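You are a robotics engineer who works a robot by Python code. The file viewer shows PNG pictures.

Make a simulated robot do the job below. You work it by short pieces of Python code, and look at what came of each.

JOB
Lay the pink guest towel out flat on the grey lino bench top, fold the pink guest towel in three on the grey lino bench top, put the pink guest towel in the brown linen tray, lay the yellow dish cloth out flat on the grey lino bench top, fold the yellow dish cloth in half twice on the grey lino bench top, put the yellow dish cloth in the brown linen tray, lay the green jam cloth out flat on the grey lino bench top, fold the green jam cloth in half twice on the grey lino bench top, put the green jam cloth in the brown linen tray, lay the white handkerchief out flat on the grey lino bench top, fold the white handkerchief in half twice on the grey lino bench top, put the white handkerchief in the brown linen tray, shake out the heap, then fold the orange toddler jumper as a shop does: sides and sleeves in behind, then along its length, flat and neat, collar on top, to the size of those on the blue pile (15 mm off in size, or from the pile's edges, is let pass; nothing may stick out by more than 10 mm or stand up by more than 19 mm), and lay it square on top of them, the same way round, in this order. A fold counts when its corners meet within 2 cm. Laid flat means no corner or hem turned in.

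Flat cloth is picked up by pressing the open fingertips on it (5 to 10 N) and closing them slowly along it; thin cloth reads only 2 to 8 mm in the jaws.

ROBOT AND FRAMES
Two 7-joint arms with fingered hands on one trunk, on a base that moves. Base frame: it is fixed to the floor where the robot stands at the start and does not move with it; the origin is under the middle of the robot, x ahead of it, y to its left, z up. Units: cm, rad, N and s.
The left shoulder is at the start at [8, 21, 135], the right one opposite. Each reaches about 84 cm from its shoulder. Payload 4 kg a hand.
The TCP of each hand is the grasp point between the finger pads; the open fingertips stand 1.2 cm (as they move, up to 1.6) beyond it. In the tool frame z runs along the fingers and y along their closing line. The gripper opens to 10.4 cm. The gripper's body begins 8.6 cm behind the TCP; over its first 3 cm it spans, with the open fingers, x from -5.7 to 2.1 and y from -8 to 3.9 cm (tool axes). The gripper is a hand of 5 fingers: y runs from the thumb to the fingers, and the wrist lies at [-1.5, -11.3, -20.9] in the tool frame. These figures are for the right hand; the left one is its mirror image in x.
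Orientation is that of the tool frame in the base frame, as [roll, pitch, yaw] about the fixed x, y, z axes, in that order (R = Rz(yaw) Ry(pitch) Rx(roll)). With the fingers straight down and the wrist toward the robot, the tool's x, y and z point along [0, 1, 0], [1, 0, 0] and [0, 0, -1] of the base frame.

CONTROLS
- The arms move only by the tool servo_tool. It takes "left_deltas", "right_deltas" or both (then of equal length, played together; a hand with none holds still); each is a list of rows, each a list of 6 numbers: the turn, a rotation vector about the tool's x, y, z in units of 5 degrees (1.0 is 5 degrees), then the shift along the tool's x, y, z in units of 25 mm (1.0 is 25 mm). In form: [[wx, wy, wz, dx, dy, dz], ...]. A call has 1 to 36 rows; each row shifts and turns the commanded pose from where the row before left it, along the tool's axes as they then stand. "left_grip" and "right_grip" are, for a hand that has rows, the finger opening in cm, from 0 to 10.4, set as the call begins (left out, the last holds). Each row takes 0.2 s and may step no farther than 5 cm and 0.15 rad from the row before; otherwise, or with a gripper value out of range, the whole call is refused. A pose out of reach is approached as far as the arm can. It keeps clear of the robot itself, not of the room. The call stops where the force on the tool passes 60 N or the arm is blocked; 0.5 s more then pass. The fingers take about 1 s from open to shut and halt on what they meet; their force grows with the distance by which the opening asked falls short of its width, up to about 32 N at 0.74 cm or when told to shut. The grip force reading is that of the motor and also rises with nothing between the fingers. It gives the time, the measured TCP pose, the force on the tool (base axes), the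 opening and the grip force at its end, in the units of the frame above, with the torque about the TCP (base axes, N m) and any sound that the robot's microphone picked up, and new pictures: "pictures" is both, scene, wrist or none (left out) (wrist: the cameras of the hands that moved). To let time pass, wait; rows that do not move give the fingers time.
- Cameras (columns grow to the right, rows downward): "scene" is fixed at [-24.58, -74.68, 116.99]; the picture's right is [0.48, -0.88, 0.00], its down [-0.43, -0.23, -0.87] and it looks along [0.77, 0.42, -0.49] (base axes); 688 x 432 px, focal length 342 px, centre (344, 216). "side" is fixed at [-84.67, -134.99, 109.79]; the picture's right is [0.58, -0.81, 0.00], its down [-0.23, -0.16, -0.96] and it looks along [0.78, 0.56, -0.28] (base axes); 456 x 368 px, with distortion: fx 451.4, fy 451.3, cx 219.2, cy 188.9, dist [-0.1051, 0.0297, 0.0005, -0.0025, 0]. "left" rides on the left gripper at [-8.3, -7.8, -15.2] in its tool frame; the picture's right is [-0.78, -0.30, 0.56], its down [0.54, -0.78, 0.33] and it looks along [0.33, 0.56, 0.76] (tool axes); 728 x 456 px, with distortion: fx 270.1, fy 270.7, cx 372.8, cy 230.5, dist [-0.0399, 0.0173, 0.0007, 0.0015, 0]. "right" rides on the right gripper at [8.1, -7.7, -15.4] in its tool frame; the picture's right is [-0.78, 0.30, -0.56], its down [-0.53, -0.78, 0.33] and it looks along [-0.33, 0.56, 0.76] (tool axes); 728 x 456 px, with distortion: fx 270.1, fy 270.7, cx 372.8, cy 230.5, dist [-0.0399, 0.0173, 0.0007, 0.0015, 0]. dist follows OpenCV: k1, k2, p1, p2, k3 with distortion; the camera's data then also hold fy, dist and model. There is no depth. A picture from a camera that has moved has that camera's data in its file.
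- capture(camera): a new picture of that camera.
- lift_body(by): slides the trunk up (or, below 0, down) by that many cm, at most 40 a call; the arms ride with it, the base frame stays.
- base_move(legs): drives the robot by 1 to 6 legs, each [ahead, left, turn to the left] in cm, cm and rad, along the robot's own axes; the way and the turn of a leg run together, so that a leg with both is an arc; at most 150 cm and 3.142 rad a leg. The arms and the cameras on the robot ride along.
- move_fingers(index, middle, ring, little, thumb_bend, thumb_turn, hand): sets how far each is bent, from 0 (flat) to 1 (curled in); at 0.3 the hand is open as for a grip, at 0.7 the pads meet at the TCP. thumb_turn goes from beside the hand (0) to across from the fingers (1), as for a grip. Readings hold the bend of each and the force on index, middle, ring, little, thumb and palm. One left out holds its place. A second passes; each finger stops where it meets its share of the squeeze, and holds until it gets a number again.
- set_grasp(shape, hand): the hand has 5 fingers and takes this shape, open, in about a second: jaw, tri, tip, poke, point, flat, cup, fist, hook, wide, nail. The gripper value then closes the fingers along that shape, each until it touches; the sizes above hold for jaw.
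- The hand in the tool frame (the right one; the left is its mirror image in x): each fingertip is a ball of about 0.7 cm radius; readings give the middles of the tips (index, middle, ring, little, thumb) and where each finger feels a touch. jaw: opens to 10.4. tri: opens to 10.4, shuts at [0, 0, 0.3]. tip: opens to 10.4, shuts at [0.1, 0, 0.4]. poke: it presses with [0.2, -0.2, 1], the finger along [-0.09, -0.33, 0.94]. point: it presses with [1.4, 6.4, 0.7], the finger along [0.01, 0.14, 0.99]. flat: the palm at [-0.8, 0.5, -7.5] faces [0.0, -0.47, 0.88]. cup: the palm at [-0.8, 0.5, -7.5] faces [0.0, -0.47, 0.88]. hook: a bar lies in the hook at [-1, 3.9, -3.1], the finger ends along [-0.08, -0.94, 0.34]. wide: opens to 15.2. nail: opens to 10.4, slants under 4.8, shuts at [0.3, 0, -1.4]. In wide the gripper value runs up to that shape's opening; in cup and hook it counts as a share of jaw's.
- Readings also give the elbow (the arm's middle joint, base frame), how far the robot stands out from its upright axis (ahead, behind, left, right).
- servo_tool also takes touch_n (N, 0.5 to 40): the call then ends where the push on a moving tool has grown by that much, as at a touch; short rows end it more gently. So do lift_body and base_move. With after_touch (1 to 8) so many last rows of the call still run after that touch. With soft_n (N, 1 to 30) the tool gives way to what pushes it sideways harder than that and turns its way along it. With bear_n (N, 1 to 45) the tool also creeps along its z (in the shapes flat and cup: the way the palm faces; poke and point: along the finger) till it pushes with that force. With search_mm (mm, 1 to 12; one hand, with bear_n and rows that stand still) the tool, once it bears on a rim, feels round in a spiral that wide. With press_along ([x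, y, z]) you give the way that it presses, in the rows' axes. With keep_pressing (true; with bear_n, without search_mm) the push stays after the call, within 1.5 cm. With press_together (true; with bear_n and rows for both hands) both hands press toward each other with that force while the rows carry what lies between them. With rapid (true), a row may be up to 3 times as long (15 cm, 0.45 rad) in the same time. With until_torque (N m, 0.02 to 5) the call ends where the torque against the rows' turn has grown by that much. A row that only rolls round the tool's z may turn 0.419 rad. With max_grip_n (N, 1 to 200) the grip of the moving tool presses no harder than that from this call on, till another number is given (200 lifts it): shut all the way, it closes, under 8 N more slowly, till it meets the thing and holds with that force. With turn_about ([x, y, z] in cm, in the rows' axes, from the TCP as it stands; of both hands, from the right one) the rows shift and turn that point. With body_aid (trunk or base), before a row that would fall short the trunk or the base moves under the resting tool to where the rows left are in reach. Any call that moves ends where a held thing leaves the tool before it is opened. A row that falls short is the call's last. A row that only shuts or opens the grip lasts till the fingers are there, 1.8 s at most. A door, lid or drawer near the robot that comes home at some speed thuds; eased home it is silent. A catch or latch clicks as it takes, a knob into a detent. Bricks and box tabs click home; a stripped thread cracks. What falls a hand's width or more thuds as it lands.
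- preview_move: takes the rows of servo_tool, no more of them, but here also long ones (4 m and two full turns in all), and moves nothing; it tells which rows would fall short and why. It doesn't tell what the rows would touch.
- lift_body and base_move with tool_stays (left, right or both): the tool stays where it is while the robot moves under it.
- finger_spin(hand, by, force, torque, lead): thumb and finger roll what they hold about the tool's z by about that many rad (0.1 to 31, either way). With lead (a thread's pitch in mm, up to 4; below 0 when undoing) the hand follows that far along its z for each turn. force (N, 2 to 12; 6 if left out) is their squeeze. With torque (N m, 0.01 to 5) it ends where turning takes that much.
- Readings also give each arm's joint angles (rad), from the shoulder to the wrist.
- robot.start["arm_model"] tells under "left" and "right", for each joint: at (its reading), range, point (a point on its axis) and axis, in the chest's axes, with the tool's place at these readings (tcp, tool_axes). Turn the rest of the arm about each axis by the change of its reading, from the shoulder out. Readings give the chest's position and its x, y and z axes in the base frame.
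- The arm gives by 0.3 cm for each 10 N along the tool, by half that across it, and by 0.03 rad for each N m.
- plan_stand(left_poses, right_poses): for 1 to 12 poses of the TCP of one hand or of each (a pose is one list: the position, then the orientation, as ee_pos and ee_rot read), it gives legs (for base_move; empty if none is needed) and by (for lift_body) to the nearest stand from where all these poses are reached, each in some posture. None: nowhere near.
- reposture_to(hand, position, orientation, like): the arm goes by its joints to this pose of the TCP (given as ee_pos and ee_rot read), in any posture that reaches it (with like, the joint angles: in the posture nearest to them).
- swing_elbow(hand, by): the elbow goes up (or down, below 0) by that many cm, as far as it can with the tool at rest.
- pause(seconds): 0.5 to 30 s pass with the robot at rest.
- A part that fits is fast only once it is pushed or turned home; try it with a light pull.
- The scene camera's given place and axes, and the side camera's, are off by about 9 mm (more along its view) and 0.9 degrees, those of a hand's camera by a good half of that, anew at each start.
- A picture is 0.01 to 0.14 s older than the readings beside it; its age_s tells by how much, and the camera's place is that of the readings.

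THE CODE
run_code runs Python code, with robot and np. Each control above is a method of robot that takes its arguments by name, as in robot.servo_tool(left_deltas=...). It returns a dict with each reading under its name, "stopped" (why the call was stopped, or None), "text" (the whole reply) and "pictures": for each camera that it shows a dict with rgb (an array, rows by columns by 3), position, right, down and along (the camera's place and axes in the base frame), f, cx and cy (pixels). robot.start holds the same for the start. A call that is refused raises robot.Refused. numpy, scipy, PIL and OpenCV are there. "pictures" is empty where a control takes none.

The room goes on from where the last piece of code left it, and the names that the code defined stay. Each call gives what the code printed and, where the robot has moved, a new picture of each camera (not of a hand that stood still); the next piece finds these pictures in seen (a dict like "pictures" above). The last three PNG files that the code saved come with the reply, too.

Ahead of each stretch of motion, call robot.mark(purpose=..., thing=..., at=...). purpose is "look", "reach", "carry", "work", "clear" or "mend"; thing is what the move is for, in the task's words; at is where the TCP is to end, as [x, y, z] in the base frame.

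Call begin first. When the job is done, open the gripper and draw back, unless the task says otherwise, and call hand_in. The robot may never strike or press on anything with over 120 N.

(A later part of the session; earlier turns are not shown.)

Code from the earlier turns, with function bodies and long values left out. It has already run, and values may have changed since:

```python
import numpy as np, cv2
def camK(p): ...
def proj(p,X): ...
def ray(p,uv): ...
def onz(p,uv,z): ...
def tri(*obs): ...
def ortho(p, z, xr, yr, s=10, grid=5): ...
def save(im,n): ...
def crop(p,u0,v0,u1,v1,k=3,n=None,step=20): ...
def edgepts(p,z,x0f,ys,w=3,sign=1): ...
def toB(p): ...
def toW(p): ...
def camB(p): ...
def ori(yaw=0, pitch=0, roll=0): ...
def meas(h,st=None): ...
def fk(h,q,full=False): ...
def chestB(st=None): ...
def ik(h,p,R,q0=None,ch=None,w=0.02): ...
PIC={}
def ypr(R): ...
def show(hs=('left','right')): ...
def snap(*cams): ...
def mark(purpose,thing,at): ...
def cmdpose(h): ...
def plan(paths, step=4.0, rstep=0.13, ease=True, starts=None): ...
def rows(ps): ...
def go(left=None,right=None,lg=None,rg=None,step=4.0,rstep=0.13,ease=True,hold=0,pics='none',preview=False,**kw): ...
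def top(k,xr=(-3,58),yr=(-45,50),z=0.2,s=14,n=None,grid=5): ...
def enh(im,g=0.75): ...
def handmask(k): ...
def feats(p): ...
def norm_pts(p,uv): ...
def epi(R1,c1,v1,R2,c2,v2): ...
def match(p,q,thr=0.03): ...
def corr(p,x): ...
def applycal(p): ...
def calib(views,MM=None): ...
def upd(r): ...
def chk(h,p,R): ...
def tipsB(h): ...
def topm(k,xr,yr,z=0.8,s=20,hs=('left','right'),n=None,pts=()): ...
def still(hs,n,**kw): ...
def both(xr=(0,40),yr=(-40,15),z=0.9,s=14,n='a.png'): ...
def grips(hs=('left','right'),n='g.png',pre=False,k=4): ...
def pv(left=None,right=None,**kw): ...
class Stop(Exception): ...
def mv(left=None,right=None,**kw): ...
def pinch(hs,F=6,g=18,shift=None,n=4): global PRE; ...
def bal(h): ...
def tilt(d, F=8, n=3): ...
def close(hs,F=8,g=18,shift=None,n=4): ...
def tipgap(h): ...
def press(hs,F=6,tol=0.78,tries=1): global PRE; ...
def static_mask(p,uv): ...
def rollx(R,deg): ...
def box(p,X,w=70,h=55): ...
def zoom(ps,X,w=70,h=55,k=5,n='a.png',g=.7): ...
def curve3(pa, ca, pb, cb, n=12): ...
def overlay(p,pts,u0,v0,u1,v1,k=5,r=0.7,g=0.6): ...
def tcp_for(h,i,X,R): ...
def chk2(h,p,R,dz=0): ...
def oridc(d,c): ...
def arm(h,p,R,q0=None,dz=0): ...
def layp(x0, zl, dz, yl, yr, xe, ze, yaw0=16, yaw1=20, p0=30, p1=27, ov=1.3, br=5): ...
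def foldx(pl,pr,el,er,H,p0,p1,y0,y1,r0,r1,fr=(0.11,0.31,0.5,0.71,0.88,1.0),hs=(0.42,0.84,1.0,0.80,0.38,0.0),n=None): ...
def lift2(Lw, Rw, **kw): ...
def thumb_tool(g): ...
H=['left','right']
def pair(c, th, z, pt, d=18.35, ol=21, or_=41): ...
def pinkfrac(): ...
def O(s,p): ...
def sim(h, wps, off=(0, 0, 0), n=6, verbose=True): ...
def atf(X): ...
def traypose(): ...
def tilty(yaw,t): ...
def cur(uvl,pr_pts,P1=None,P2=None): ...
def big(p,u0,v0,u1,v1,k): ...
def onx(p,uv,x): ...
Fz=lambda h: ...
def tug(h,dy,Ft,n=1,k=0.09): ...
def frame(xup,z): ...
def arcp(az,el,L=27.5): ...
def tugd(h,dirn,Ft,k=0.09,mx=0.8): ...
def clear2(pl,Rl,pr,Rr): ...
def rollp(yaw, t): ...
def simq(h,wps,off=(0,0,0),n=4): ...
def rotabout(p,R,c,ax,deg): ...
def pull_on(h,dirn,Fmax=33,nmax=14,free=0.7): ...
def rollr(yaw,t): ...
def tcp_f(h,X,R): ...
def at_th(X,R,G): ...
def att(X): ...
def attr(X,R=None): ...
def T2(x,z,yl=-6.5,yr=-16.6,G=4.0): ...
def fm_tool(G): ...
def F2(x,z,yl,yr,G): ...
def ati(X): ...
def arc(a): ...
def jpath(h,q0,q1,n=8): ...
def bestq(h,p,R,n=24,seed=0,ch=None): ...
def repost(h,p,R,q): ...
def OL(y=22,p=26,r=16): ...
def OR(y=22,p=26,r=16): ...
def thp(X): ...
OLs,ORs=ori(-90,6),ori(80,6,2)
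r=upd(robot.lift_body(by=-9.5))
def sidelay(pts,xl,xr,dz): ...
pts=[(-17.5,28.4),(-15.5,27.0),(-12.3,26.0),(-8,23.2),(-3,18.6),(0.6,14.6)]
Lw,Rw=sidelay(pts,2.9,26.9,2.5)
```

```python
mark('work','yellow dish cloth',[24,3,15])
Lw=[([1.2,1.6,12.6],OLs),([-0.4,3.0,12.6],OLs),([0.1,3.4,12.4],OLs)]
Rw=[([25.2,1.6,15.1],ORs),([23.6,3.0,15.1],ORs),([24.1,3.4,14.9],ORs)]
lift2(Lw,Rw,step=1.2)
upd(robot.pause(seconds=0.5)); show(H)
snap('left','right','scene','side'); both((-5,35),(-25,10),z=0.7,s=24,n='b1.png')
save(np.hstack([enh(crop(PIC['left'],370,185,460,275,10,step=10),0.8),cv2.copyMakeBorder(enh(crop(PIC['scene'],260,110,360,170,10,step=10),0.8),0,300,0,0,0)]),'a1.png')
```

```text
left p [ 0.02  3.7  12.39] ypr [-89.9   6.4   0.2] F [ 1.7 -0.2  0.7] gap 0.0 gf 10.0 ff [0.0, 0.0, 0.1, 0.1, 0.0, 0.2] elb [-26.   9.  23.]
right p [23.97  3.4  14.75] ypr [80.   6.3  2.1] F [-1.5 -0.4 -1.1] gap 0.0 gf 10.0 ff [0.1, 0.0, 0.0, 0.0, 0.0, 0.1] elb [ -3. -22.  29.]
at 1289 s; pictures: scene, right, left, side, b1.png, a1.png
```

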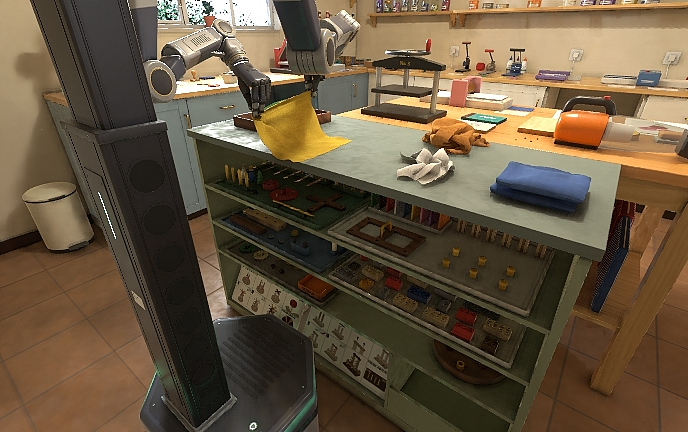

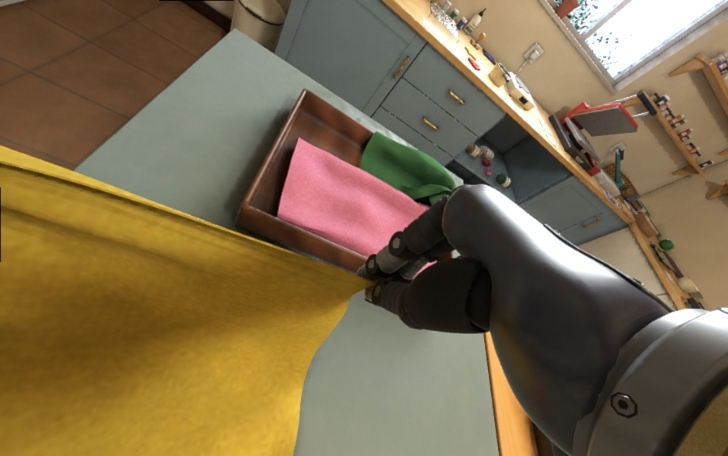

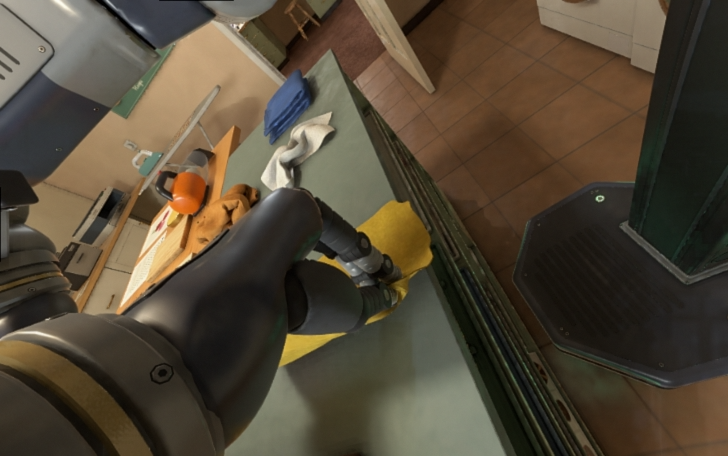

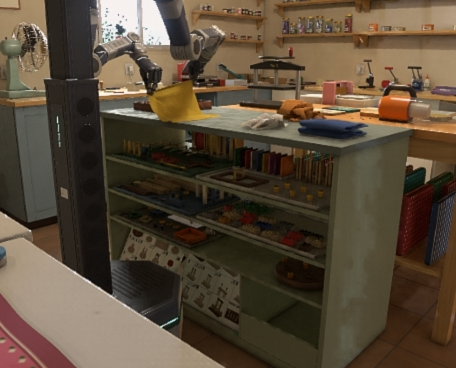

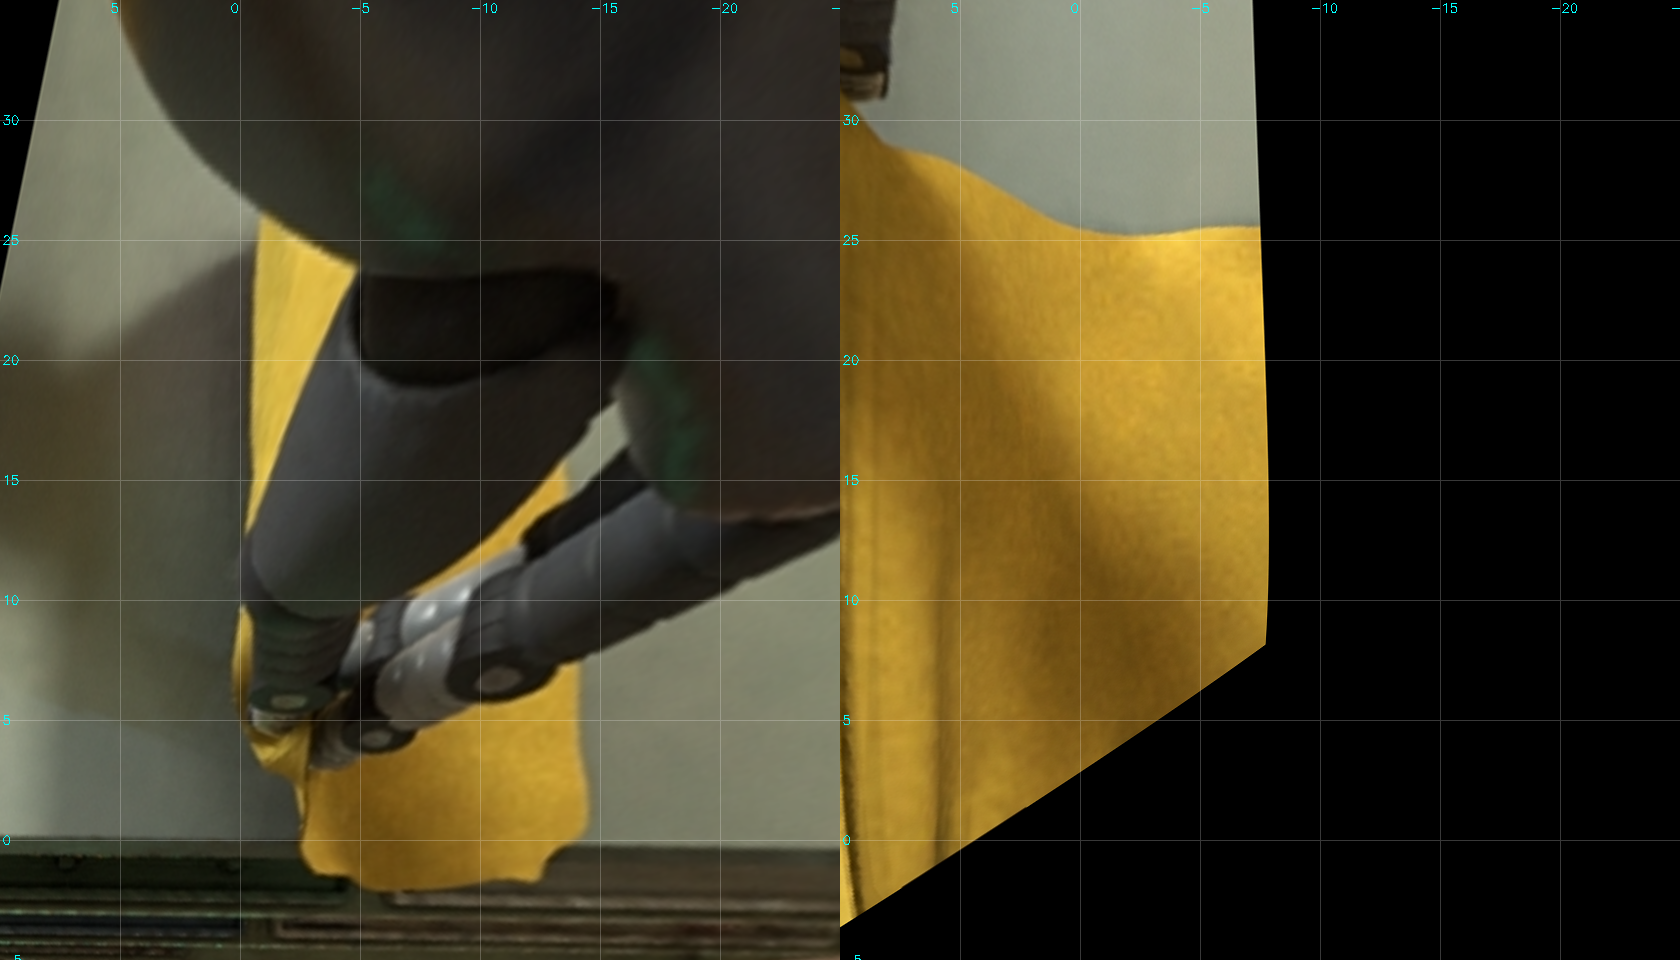

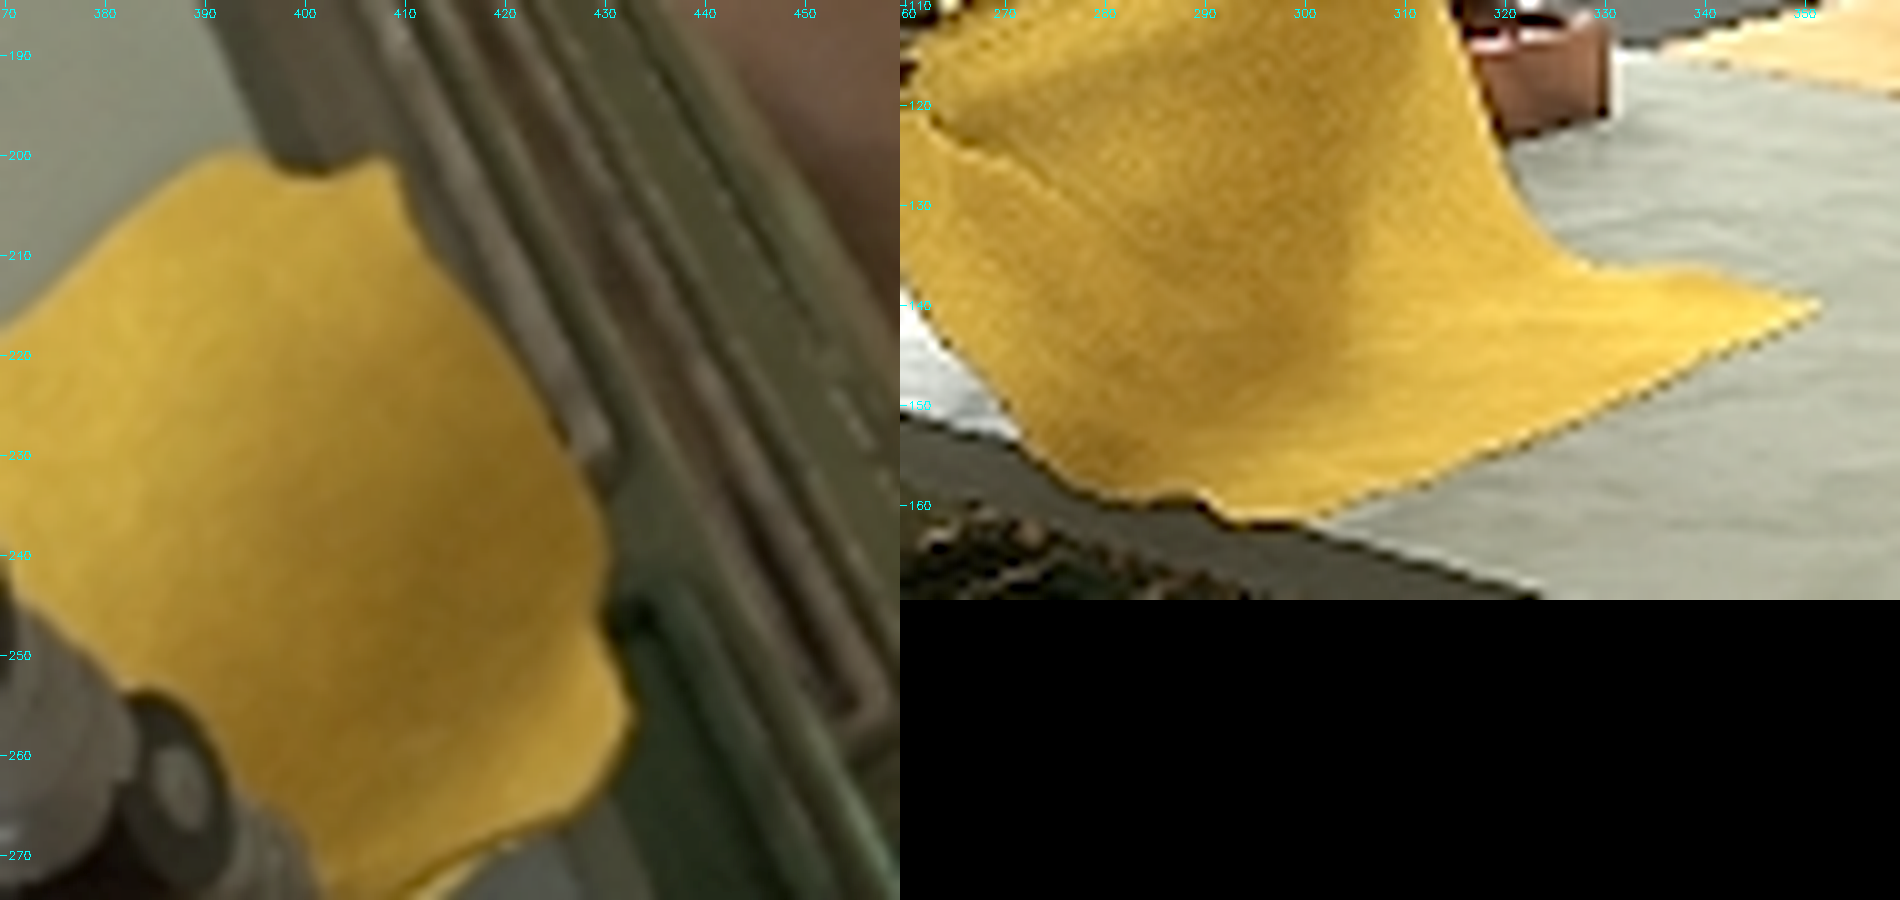

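```python
Lw=[([-2.0,3.7,12.6],OLs),([-1.2,3.7,12.4],OLs)]
Rw=[([22.0,3.4,15.1],ORs),([22.8,3.4,14.9],ORs)]
lift2(Lw,Rw,step=0.8)
upd(robot.pause(seconds=0.7)); show(H)
snap('left','right','scene','side'); both((-8,32),(-25,10),z=0.7,s=24,n='b1.png')
save(np.hstack([enh(crop(PIC['left'],370,185,460,275,10,step=10),0.8),cv2.copyMakeBorder(enh(crop(PIC['scene'],260,110,360,170,10,step=10),0.8),0,300,0,0,0)]),'a1.png')
```

```text
left p [-1.08  3.57 12.35] ypr [-90.4   6.2  -0.1] F [ 2.8  0.  -0.2] gap 0.0 gf 10.6 ff [0.1, 0.0, 0.0, 0.0, 0.1, 0.0] elb [-27.   7.  23.]
right p [22.9   3.39 14.9 ] ypr [79.9  6.   1.8] F [-2.1 -0.3 -0.5] gap 0.0 gf 10.2 ff [0.0, 0.1, 0.0, 0.0, 0.0, 0.1] elb [ -4. -22.  28.]
at 1292 s; pictures: scene, right, left, side, b1.png, a1.png
```

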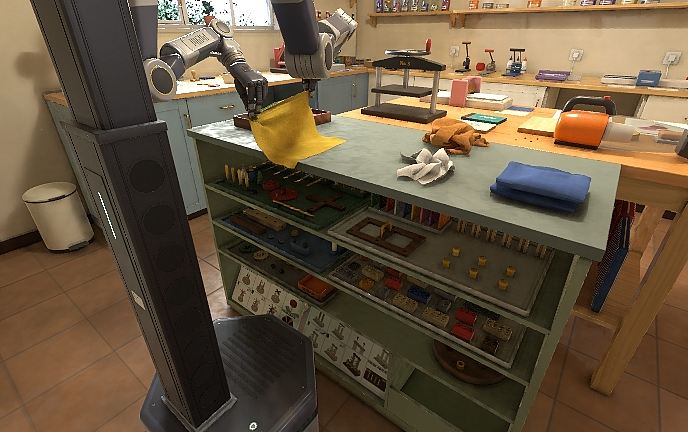

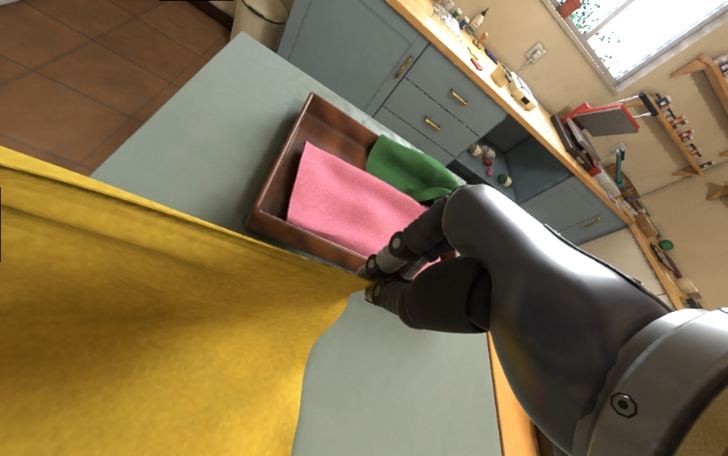

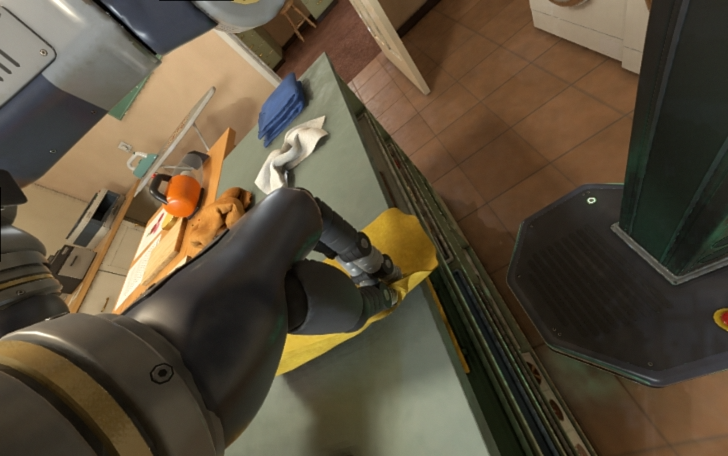

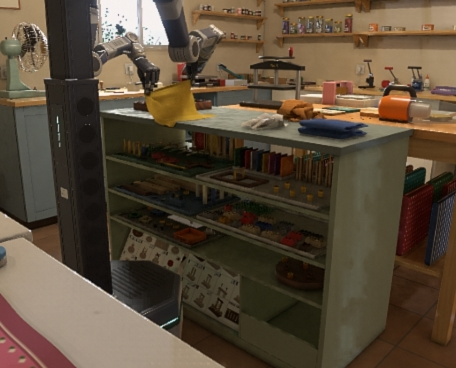

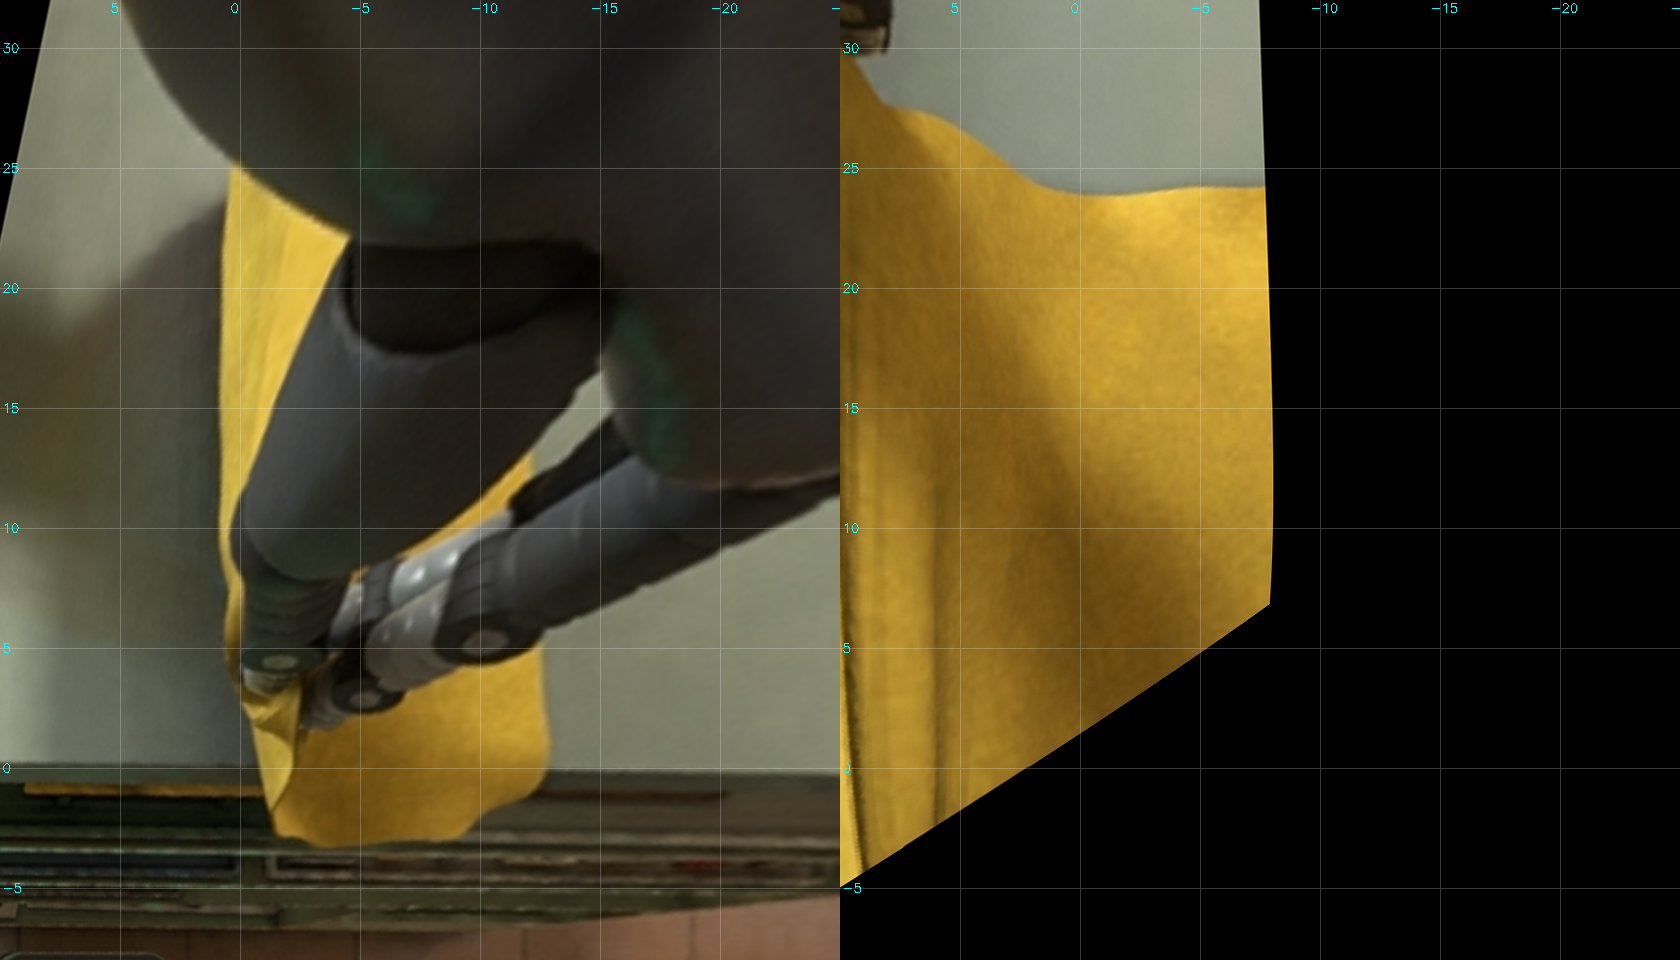

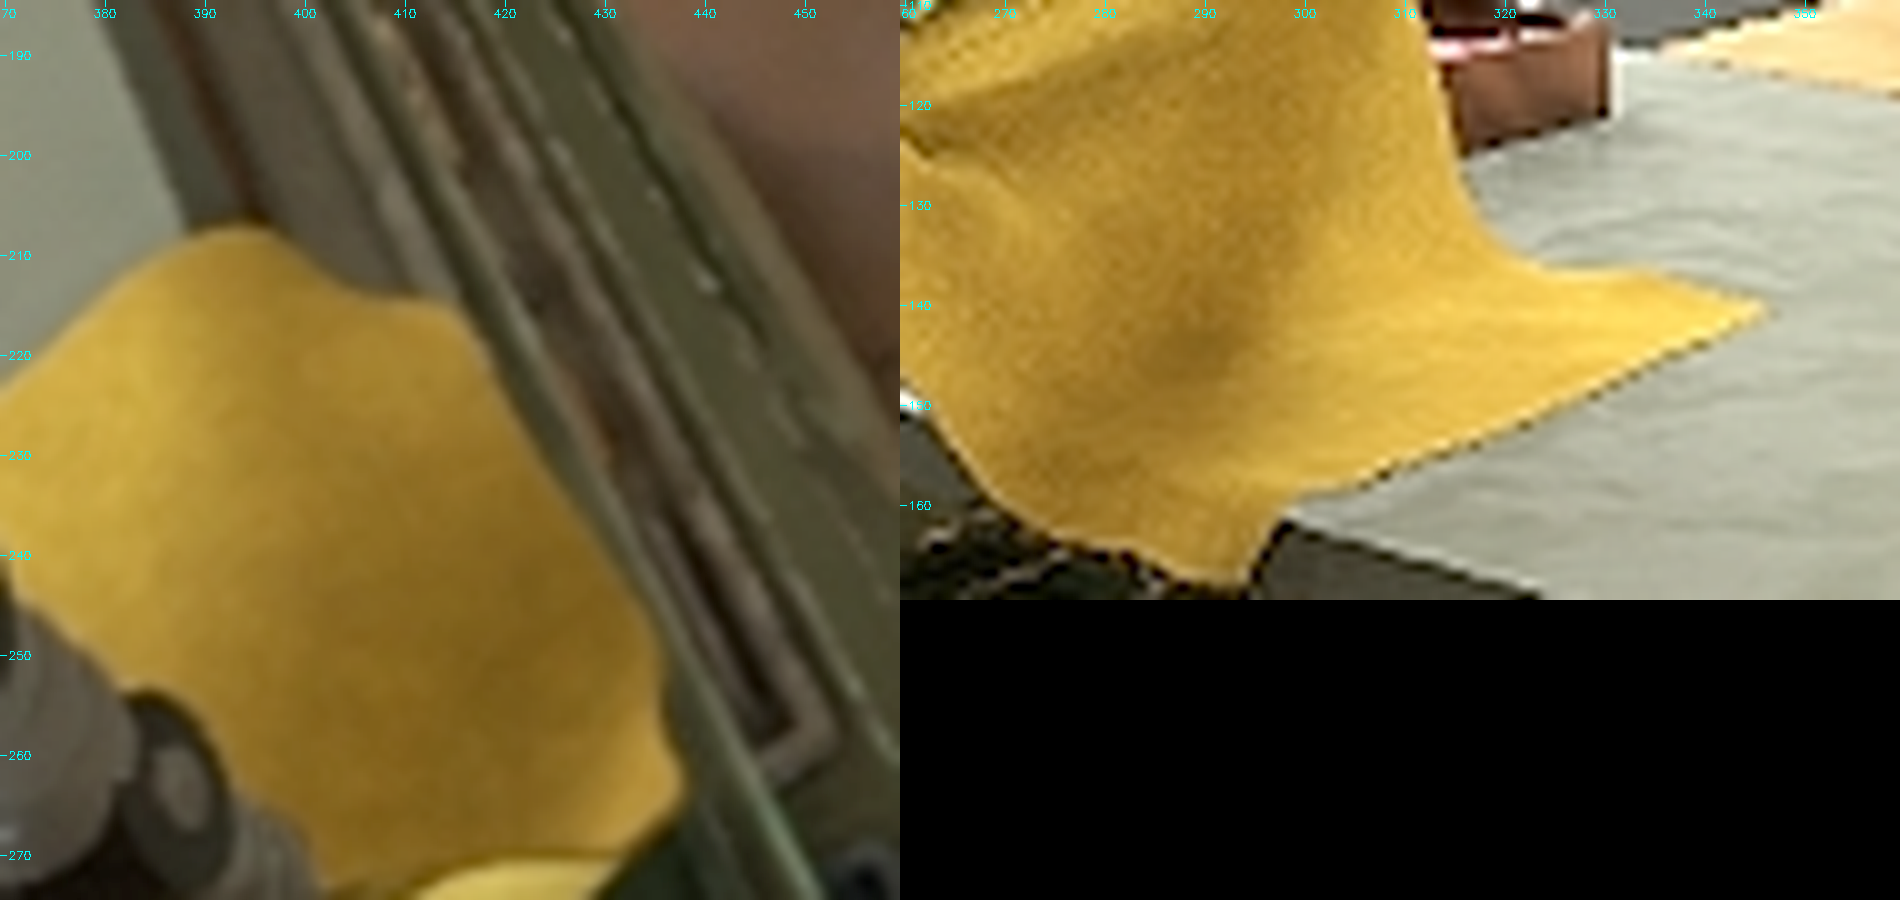

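```python
print(onz(PIC['scene'],(347,141),0.7))
Lw=[([-1.0,2.4,10.6],OLs),([-1.0,-1.0,8.4],OLs),([-0.9,-4.6,6.2],OLs),([-0.8,-7.4,4.3],OLs)]
Rw=[([22.9,2.2,12.8],ORs),([23.0,-1.4,9.9],ORs),([23.1,-5.0,6.9],ORs),([23.2,-7.8,4.5],ORs)]
print(simq('left',Lw),simq('right',Rw))
mark('work','yellow dish cloth',Rw[-1][0])
lift2(Lw,Rw,step=2.0)
upd(robot.pause(seconds=0.5)); show(H)
snap('left','right','scene','side'); both((-8,32),(-20,10),z=0.8,s=26,n='b1.png')
save(enh(crop(PIC['scene'],250,100,360,175,12,step=10),0.8),'a1.png')
```

```text
[ 20.81812982 -13.69102439   0.7       ]
(0.0, np.float64(0.05), array([-29.,   6.,  24.]), array([ 0.9 , -0.32, -0.91,  1.71,  0.5 , -1.53, -1.61])) (0.0, np.float64(0.69), array([ -7., -26.,  26.]), array([-0.19,  0.6 ,  0.04,  0.85,  0.73, -1.28, -1.39]))
left p [-1.02 -7.38  4.19] ypr [-89.9   5.7   0.3] F [2.1 0.4 0. ] gap 0.0 gf 10.3 ff [0.0, 0.1, 0.0, 0.0, 0.0, 0.0] elb [-30.   5.  24.]
right p [23.14 -7.83  4.55] ypr [80.   5.6  2.2] F [-1.2 -0.7  0.1] gap 0.0 gf 10.3 ff [0.0, 0.0, 0.1, 0.0, 0.1, 0.1] elb [ -7. -26.  26.]
at 1294 s; pictures: scene, right, left, side, b1.png, a1.png
```

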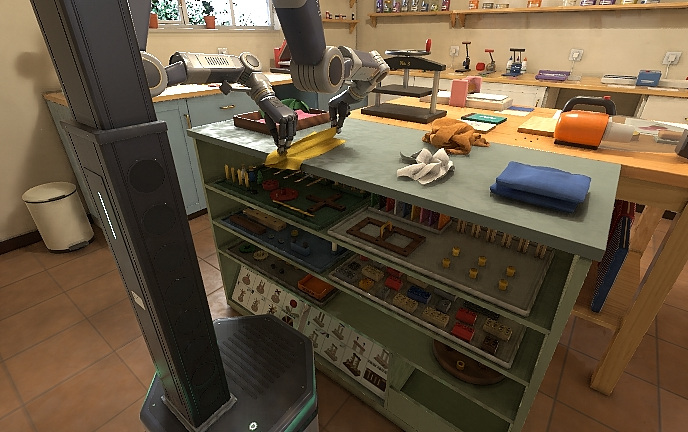

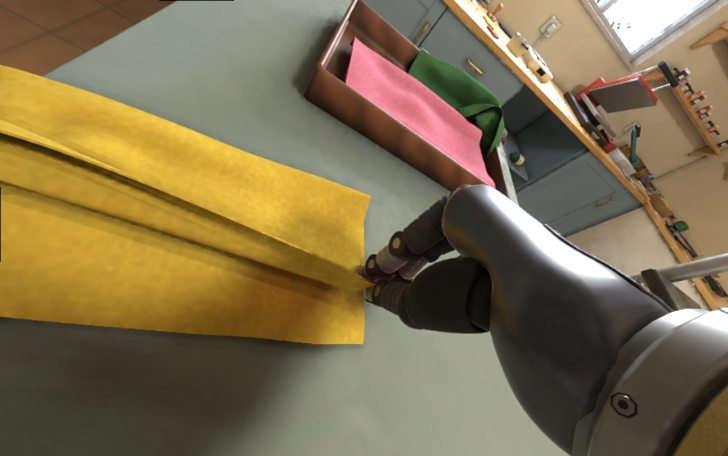

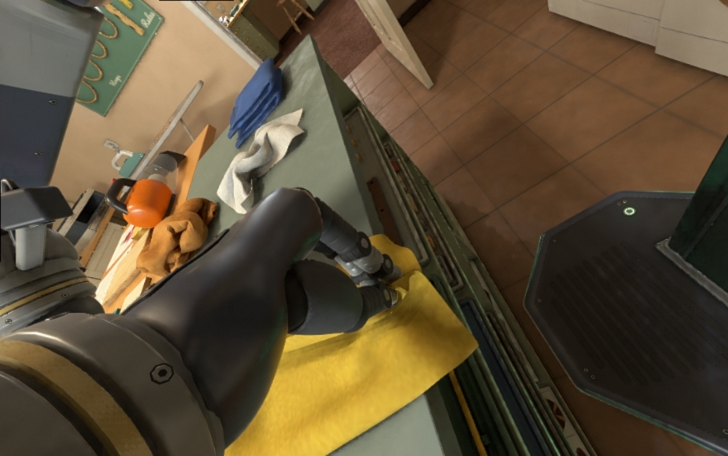

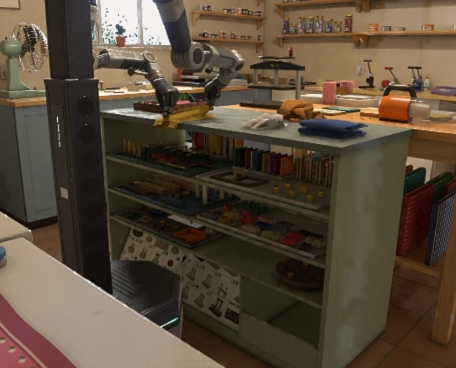

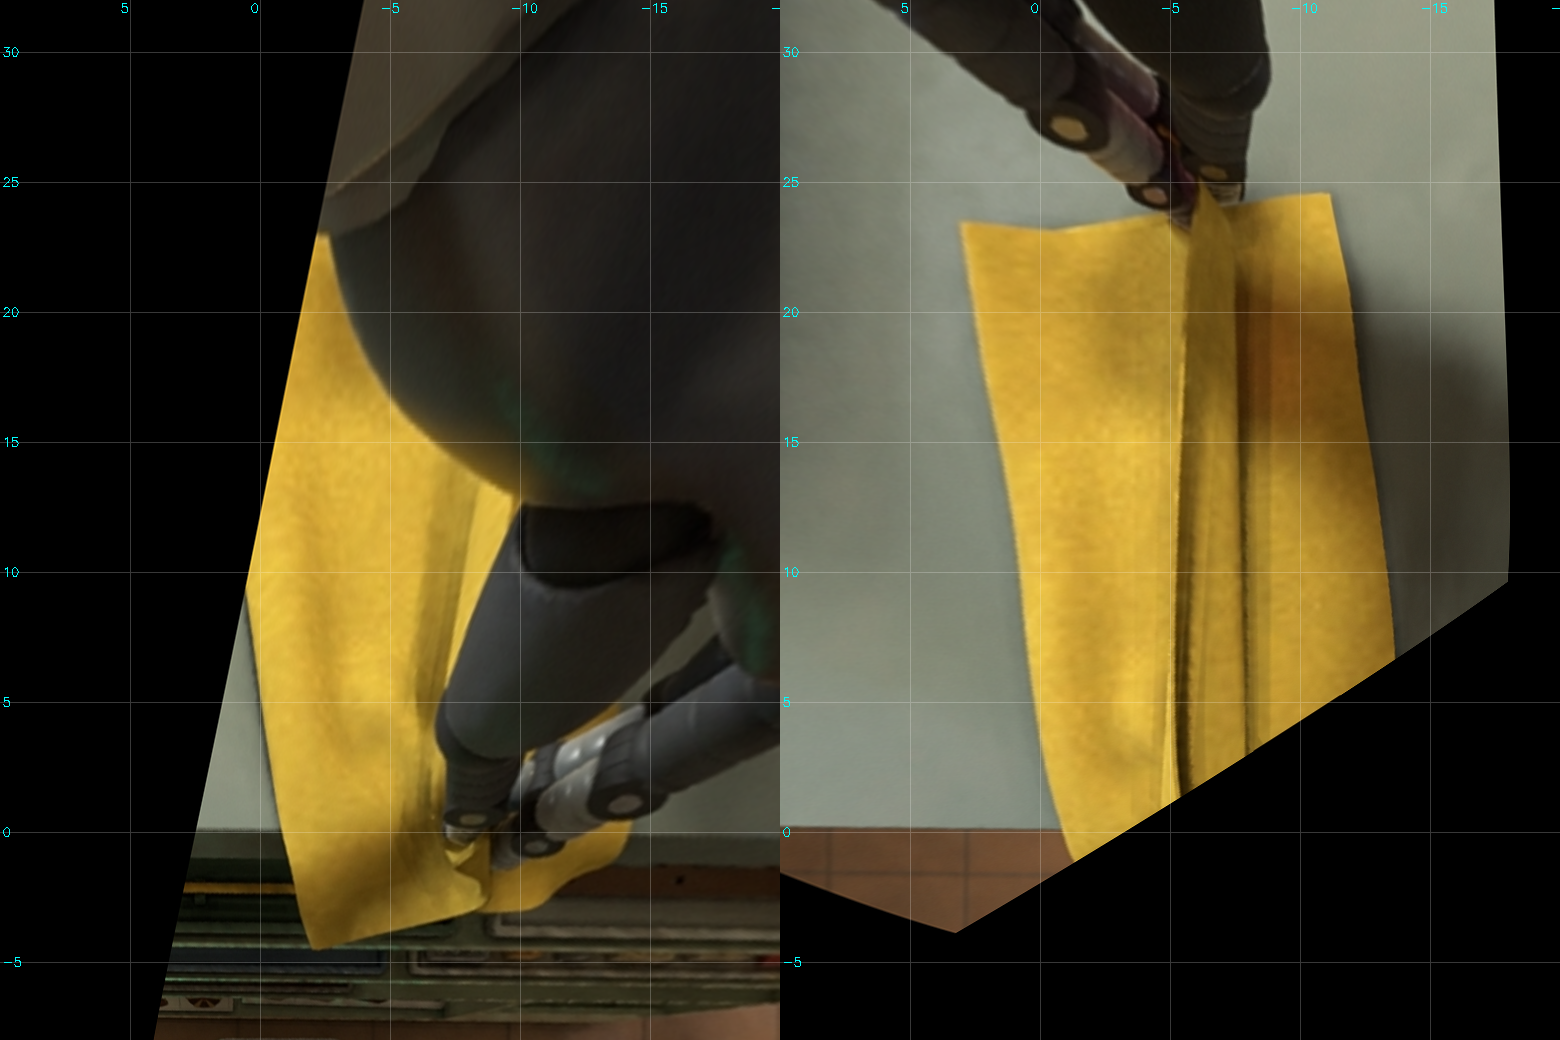

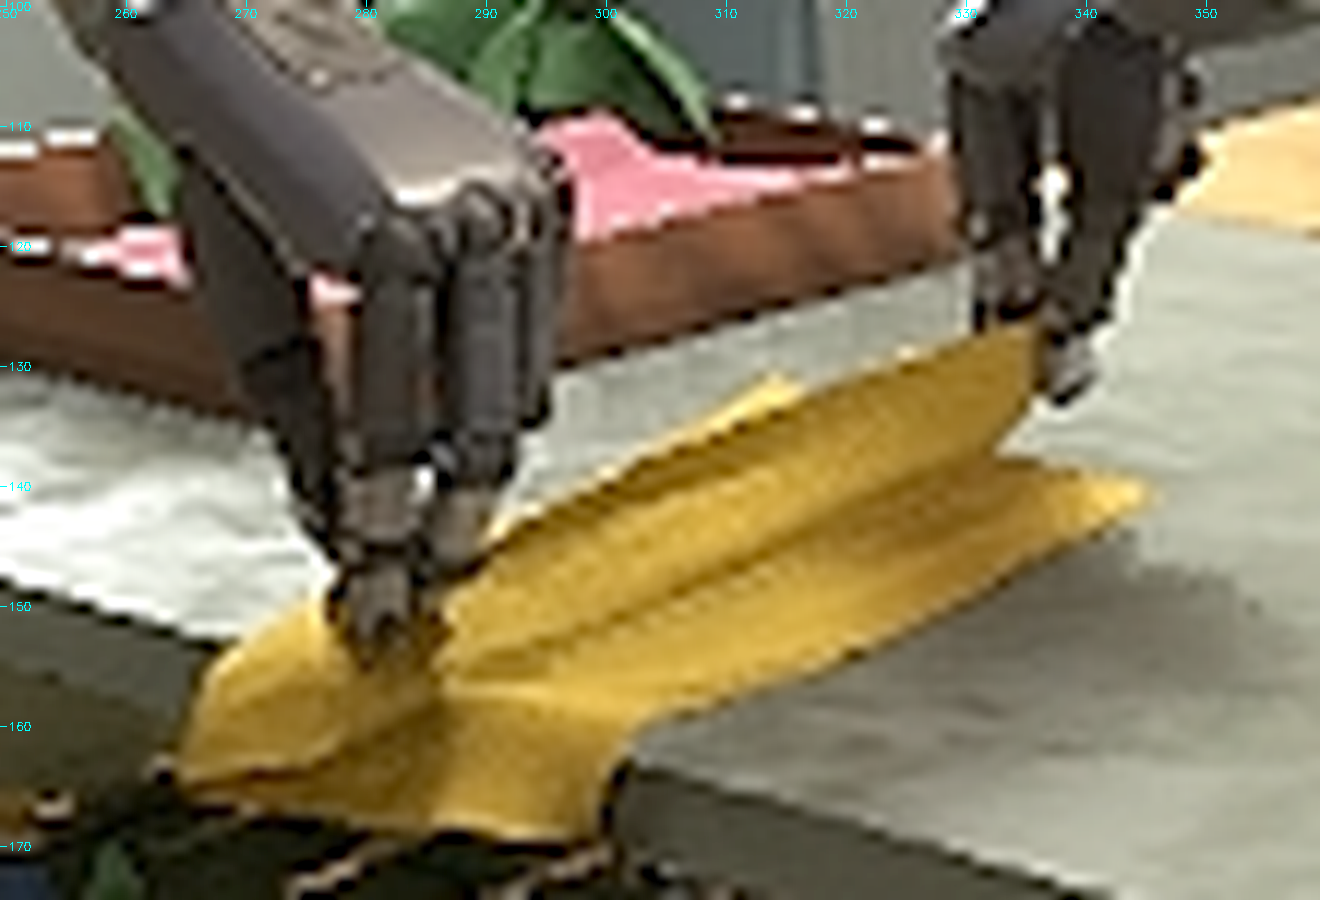

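```python
Lw=[([-0.55,-9.6,3.0],OLs)]; Rw=[([23.45,-9.5,3.0],ORs)]
lift2(Lw,Rw,step=1.0)
Lw=[([-0.35,-11.2,3.0],OLs)]; Rw=[([23.3,-11.1,3.0],ORs)]
lift2(Lw,Rw,step=0.5,lg=3.4,rg=3.4,hold=2)
upd(robot.pause(seconds=0.5)); show(H); print(tipsB('left').round(1),tipsB('right').round(1))
snap('left','right','scene','side'); both((-8,32),(-20,10),z=0.8,s=26,n='b1.png')
save(enh(crop(PIC['scene'],250,100,360,175,12,step=10),0.8),'a1.png')
```

```text
left p [ -0.31 -11.12   2.82] ypr [-90.    5.7   0.1] F [-0.8 -0.   0.4] gap 3.62 gf 0.1 ff [0.1, 0.0, 0.1, 0.0, 0.0, 0.1] elb [-29.   6.  24.]
right p [ 23.42 -10.99   2.76] ypr [80.1  5.9  1.9] F [ 0.7 -0.1 -0.9] gap 3.48 gf 0.1 ff [0.1, 0.0, 0.0, 0.0, 0.1, 0.1] elb [ -6. -27.  26.]
[[ -1.1 -13.5   2.6]
 [  0.6 -13.6   2.7]
 [  2.1  -9.8   8.2]
 [  3.3  -9.6   9. ]
 [ -0.3  -8.6   2.3]] [[ 22.9  -8.4   2.6]
 [ 24.7  -8.8   2.6]
 [ 25.9 -12.7   8.1]
 [ 27.  -13.    8.7]
 [ 23.  -13.4   2.2]]
at 1298 s; pictures: scene, right, left, side, b1.png, a1.png
```

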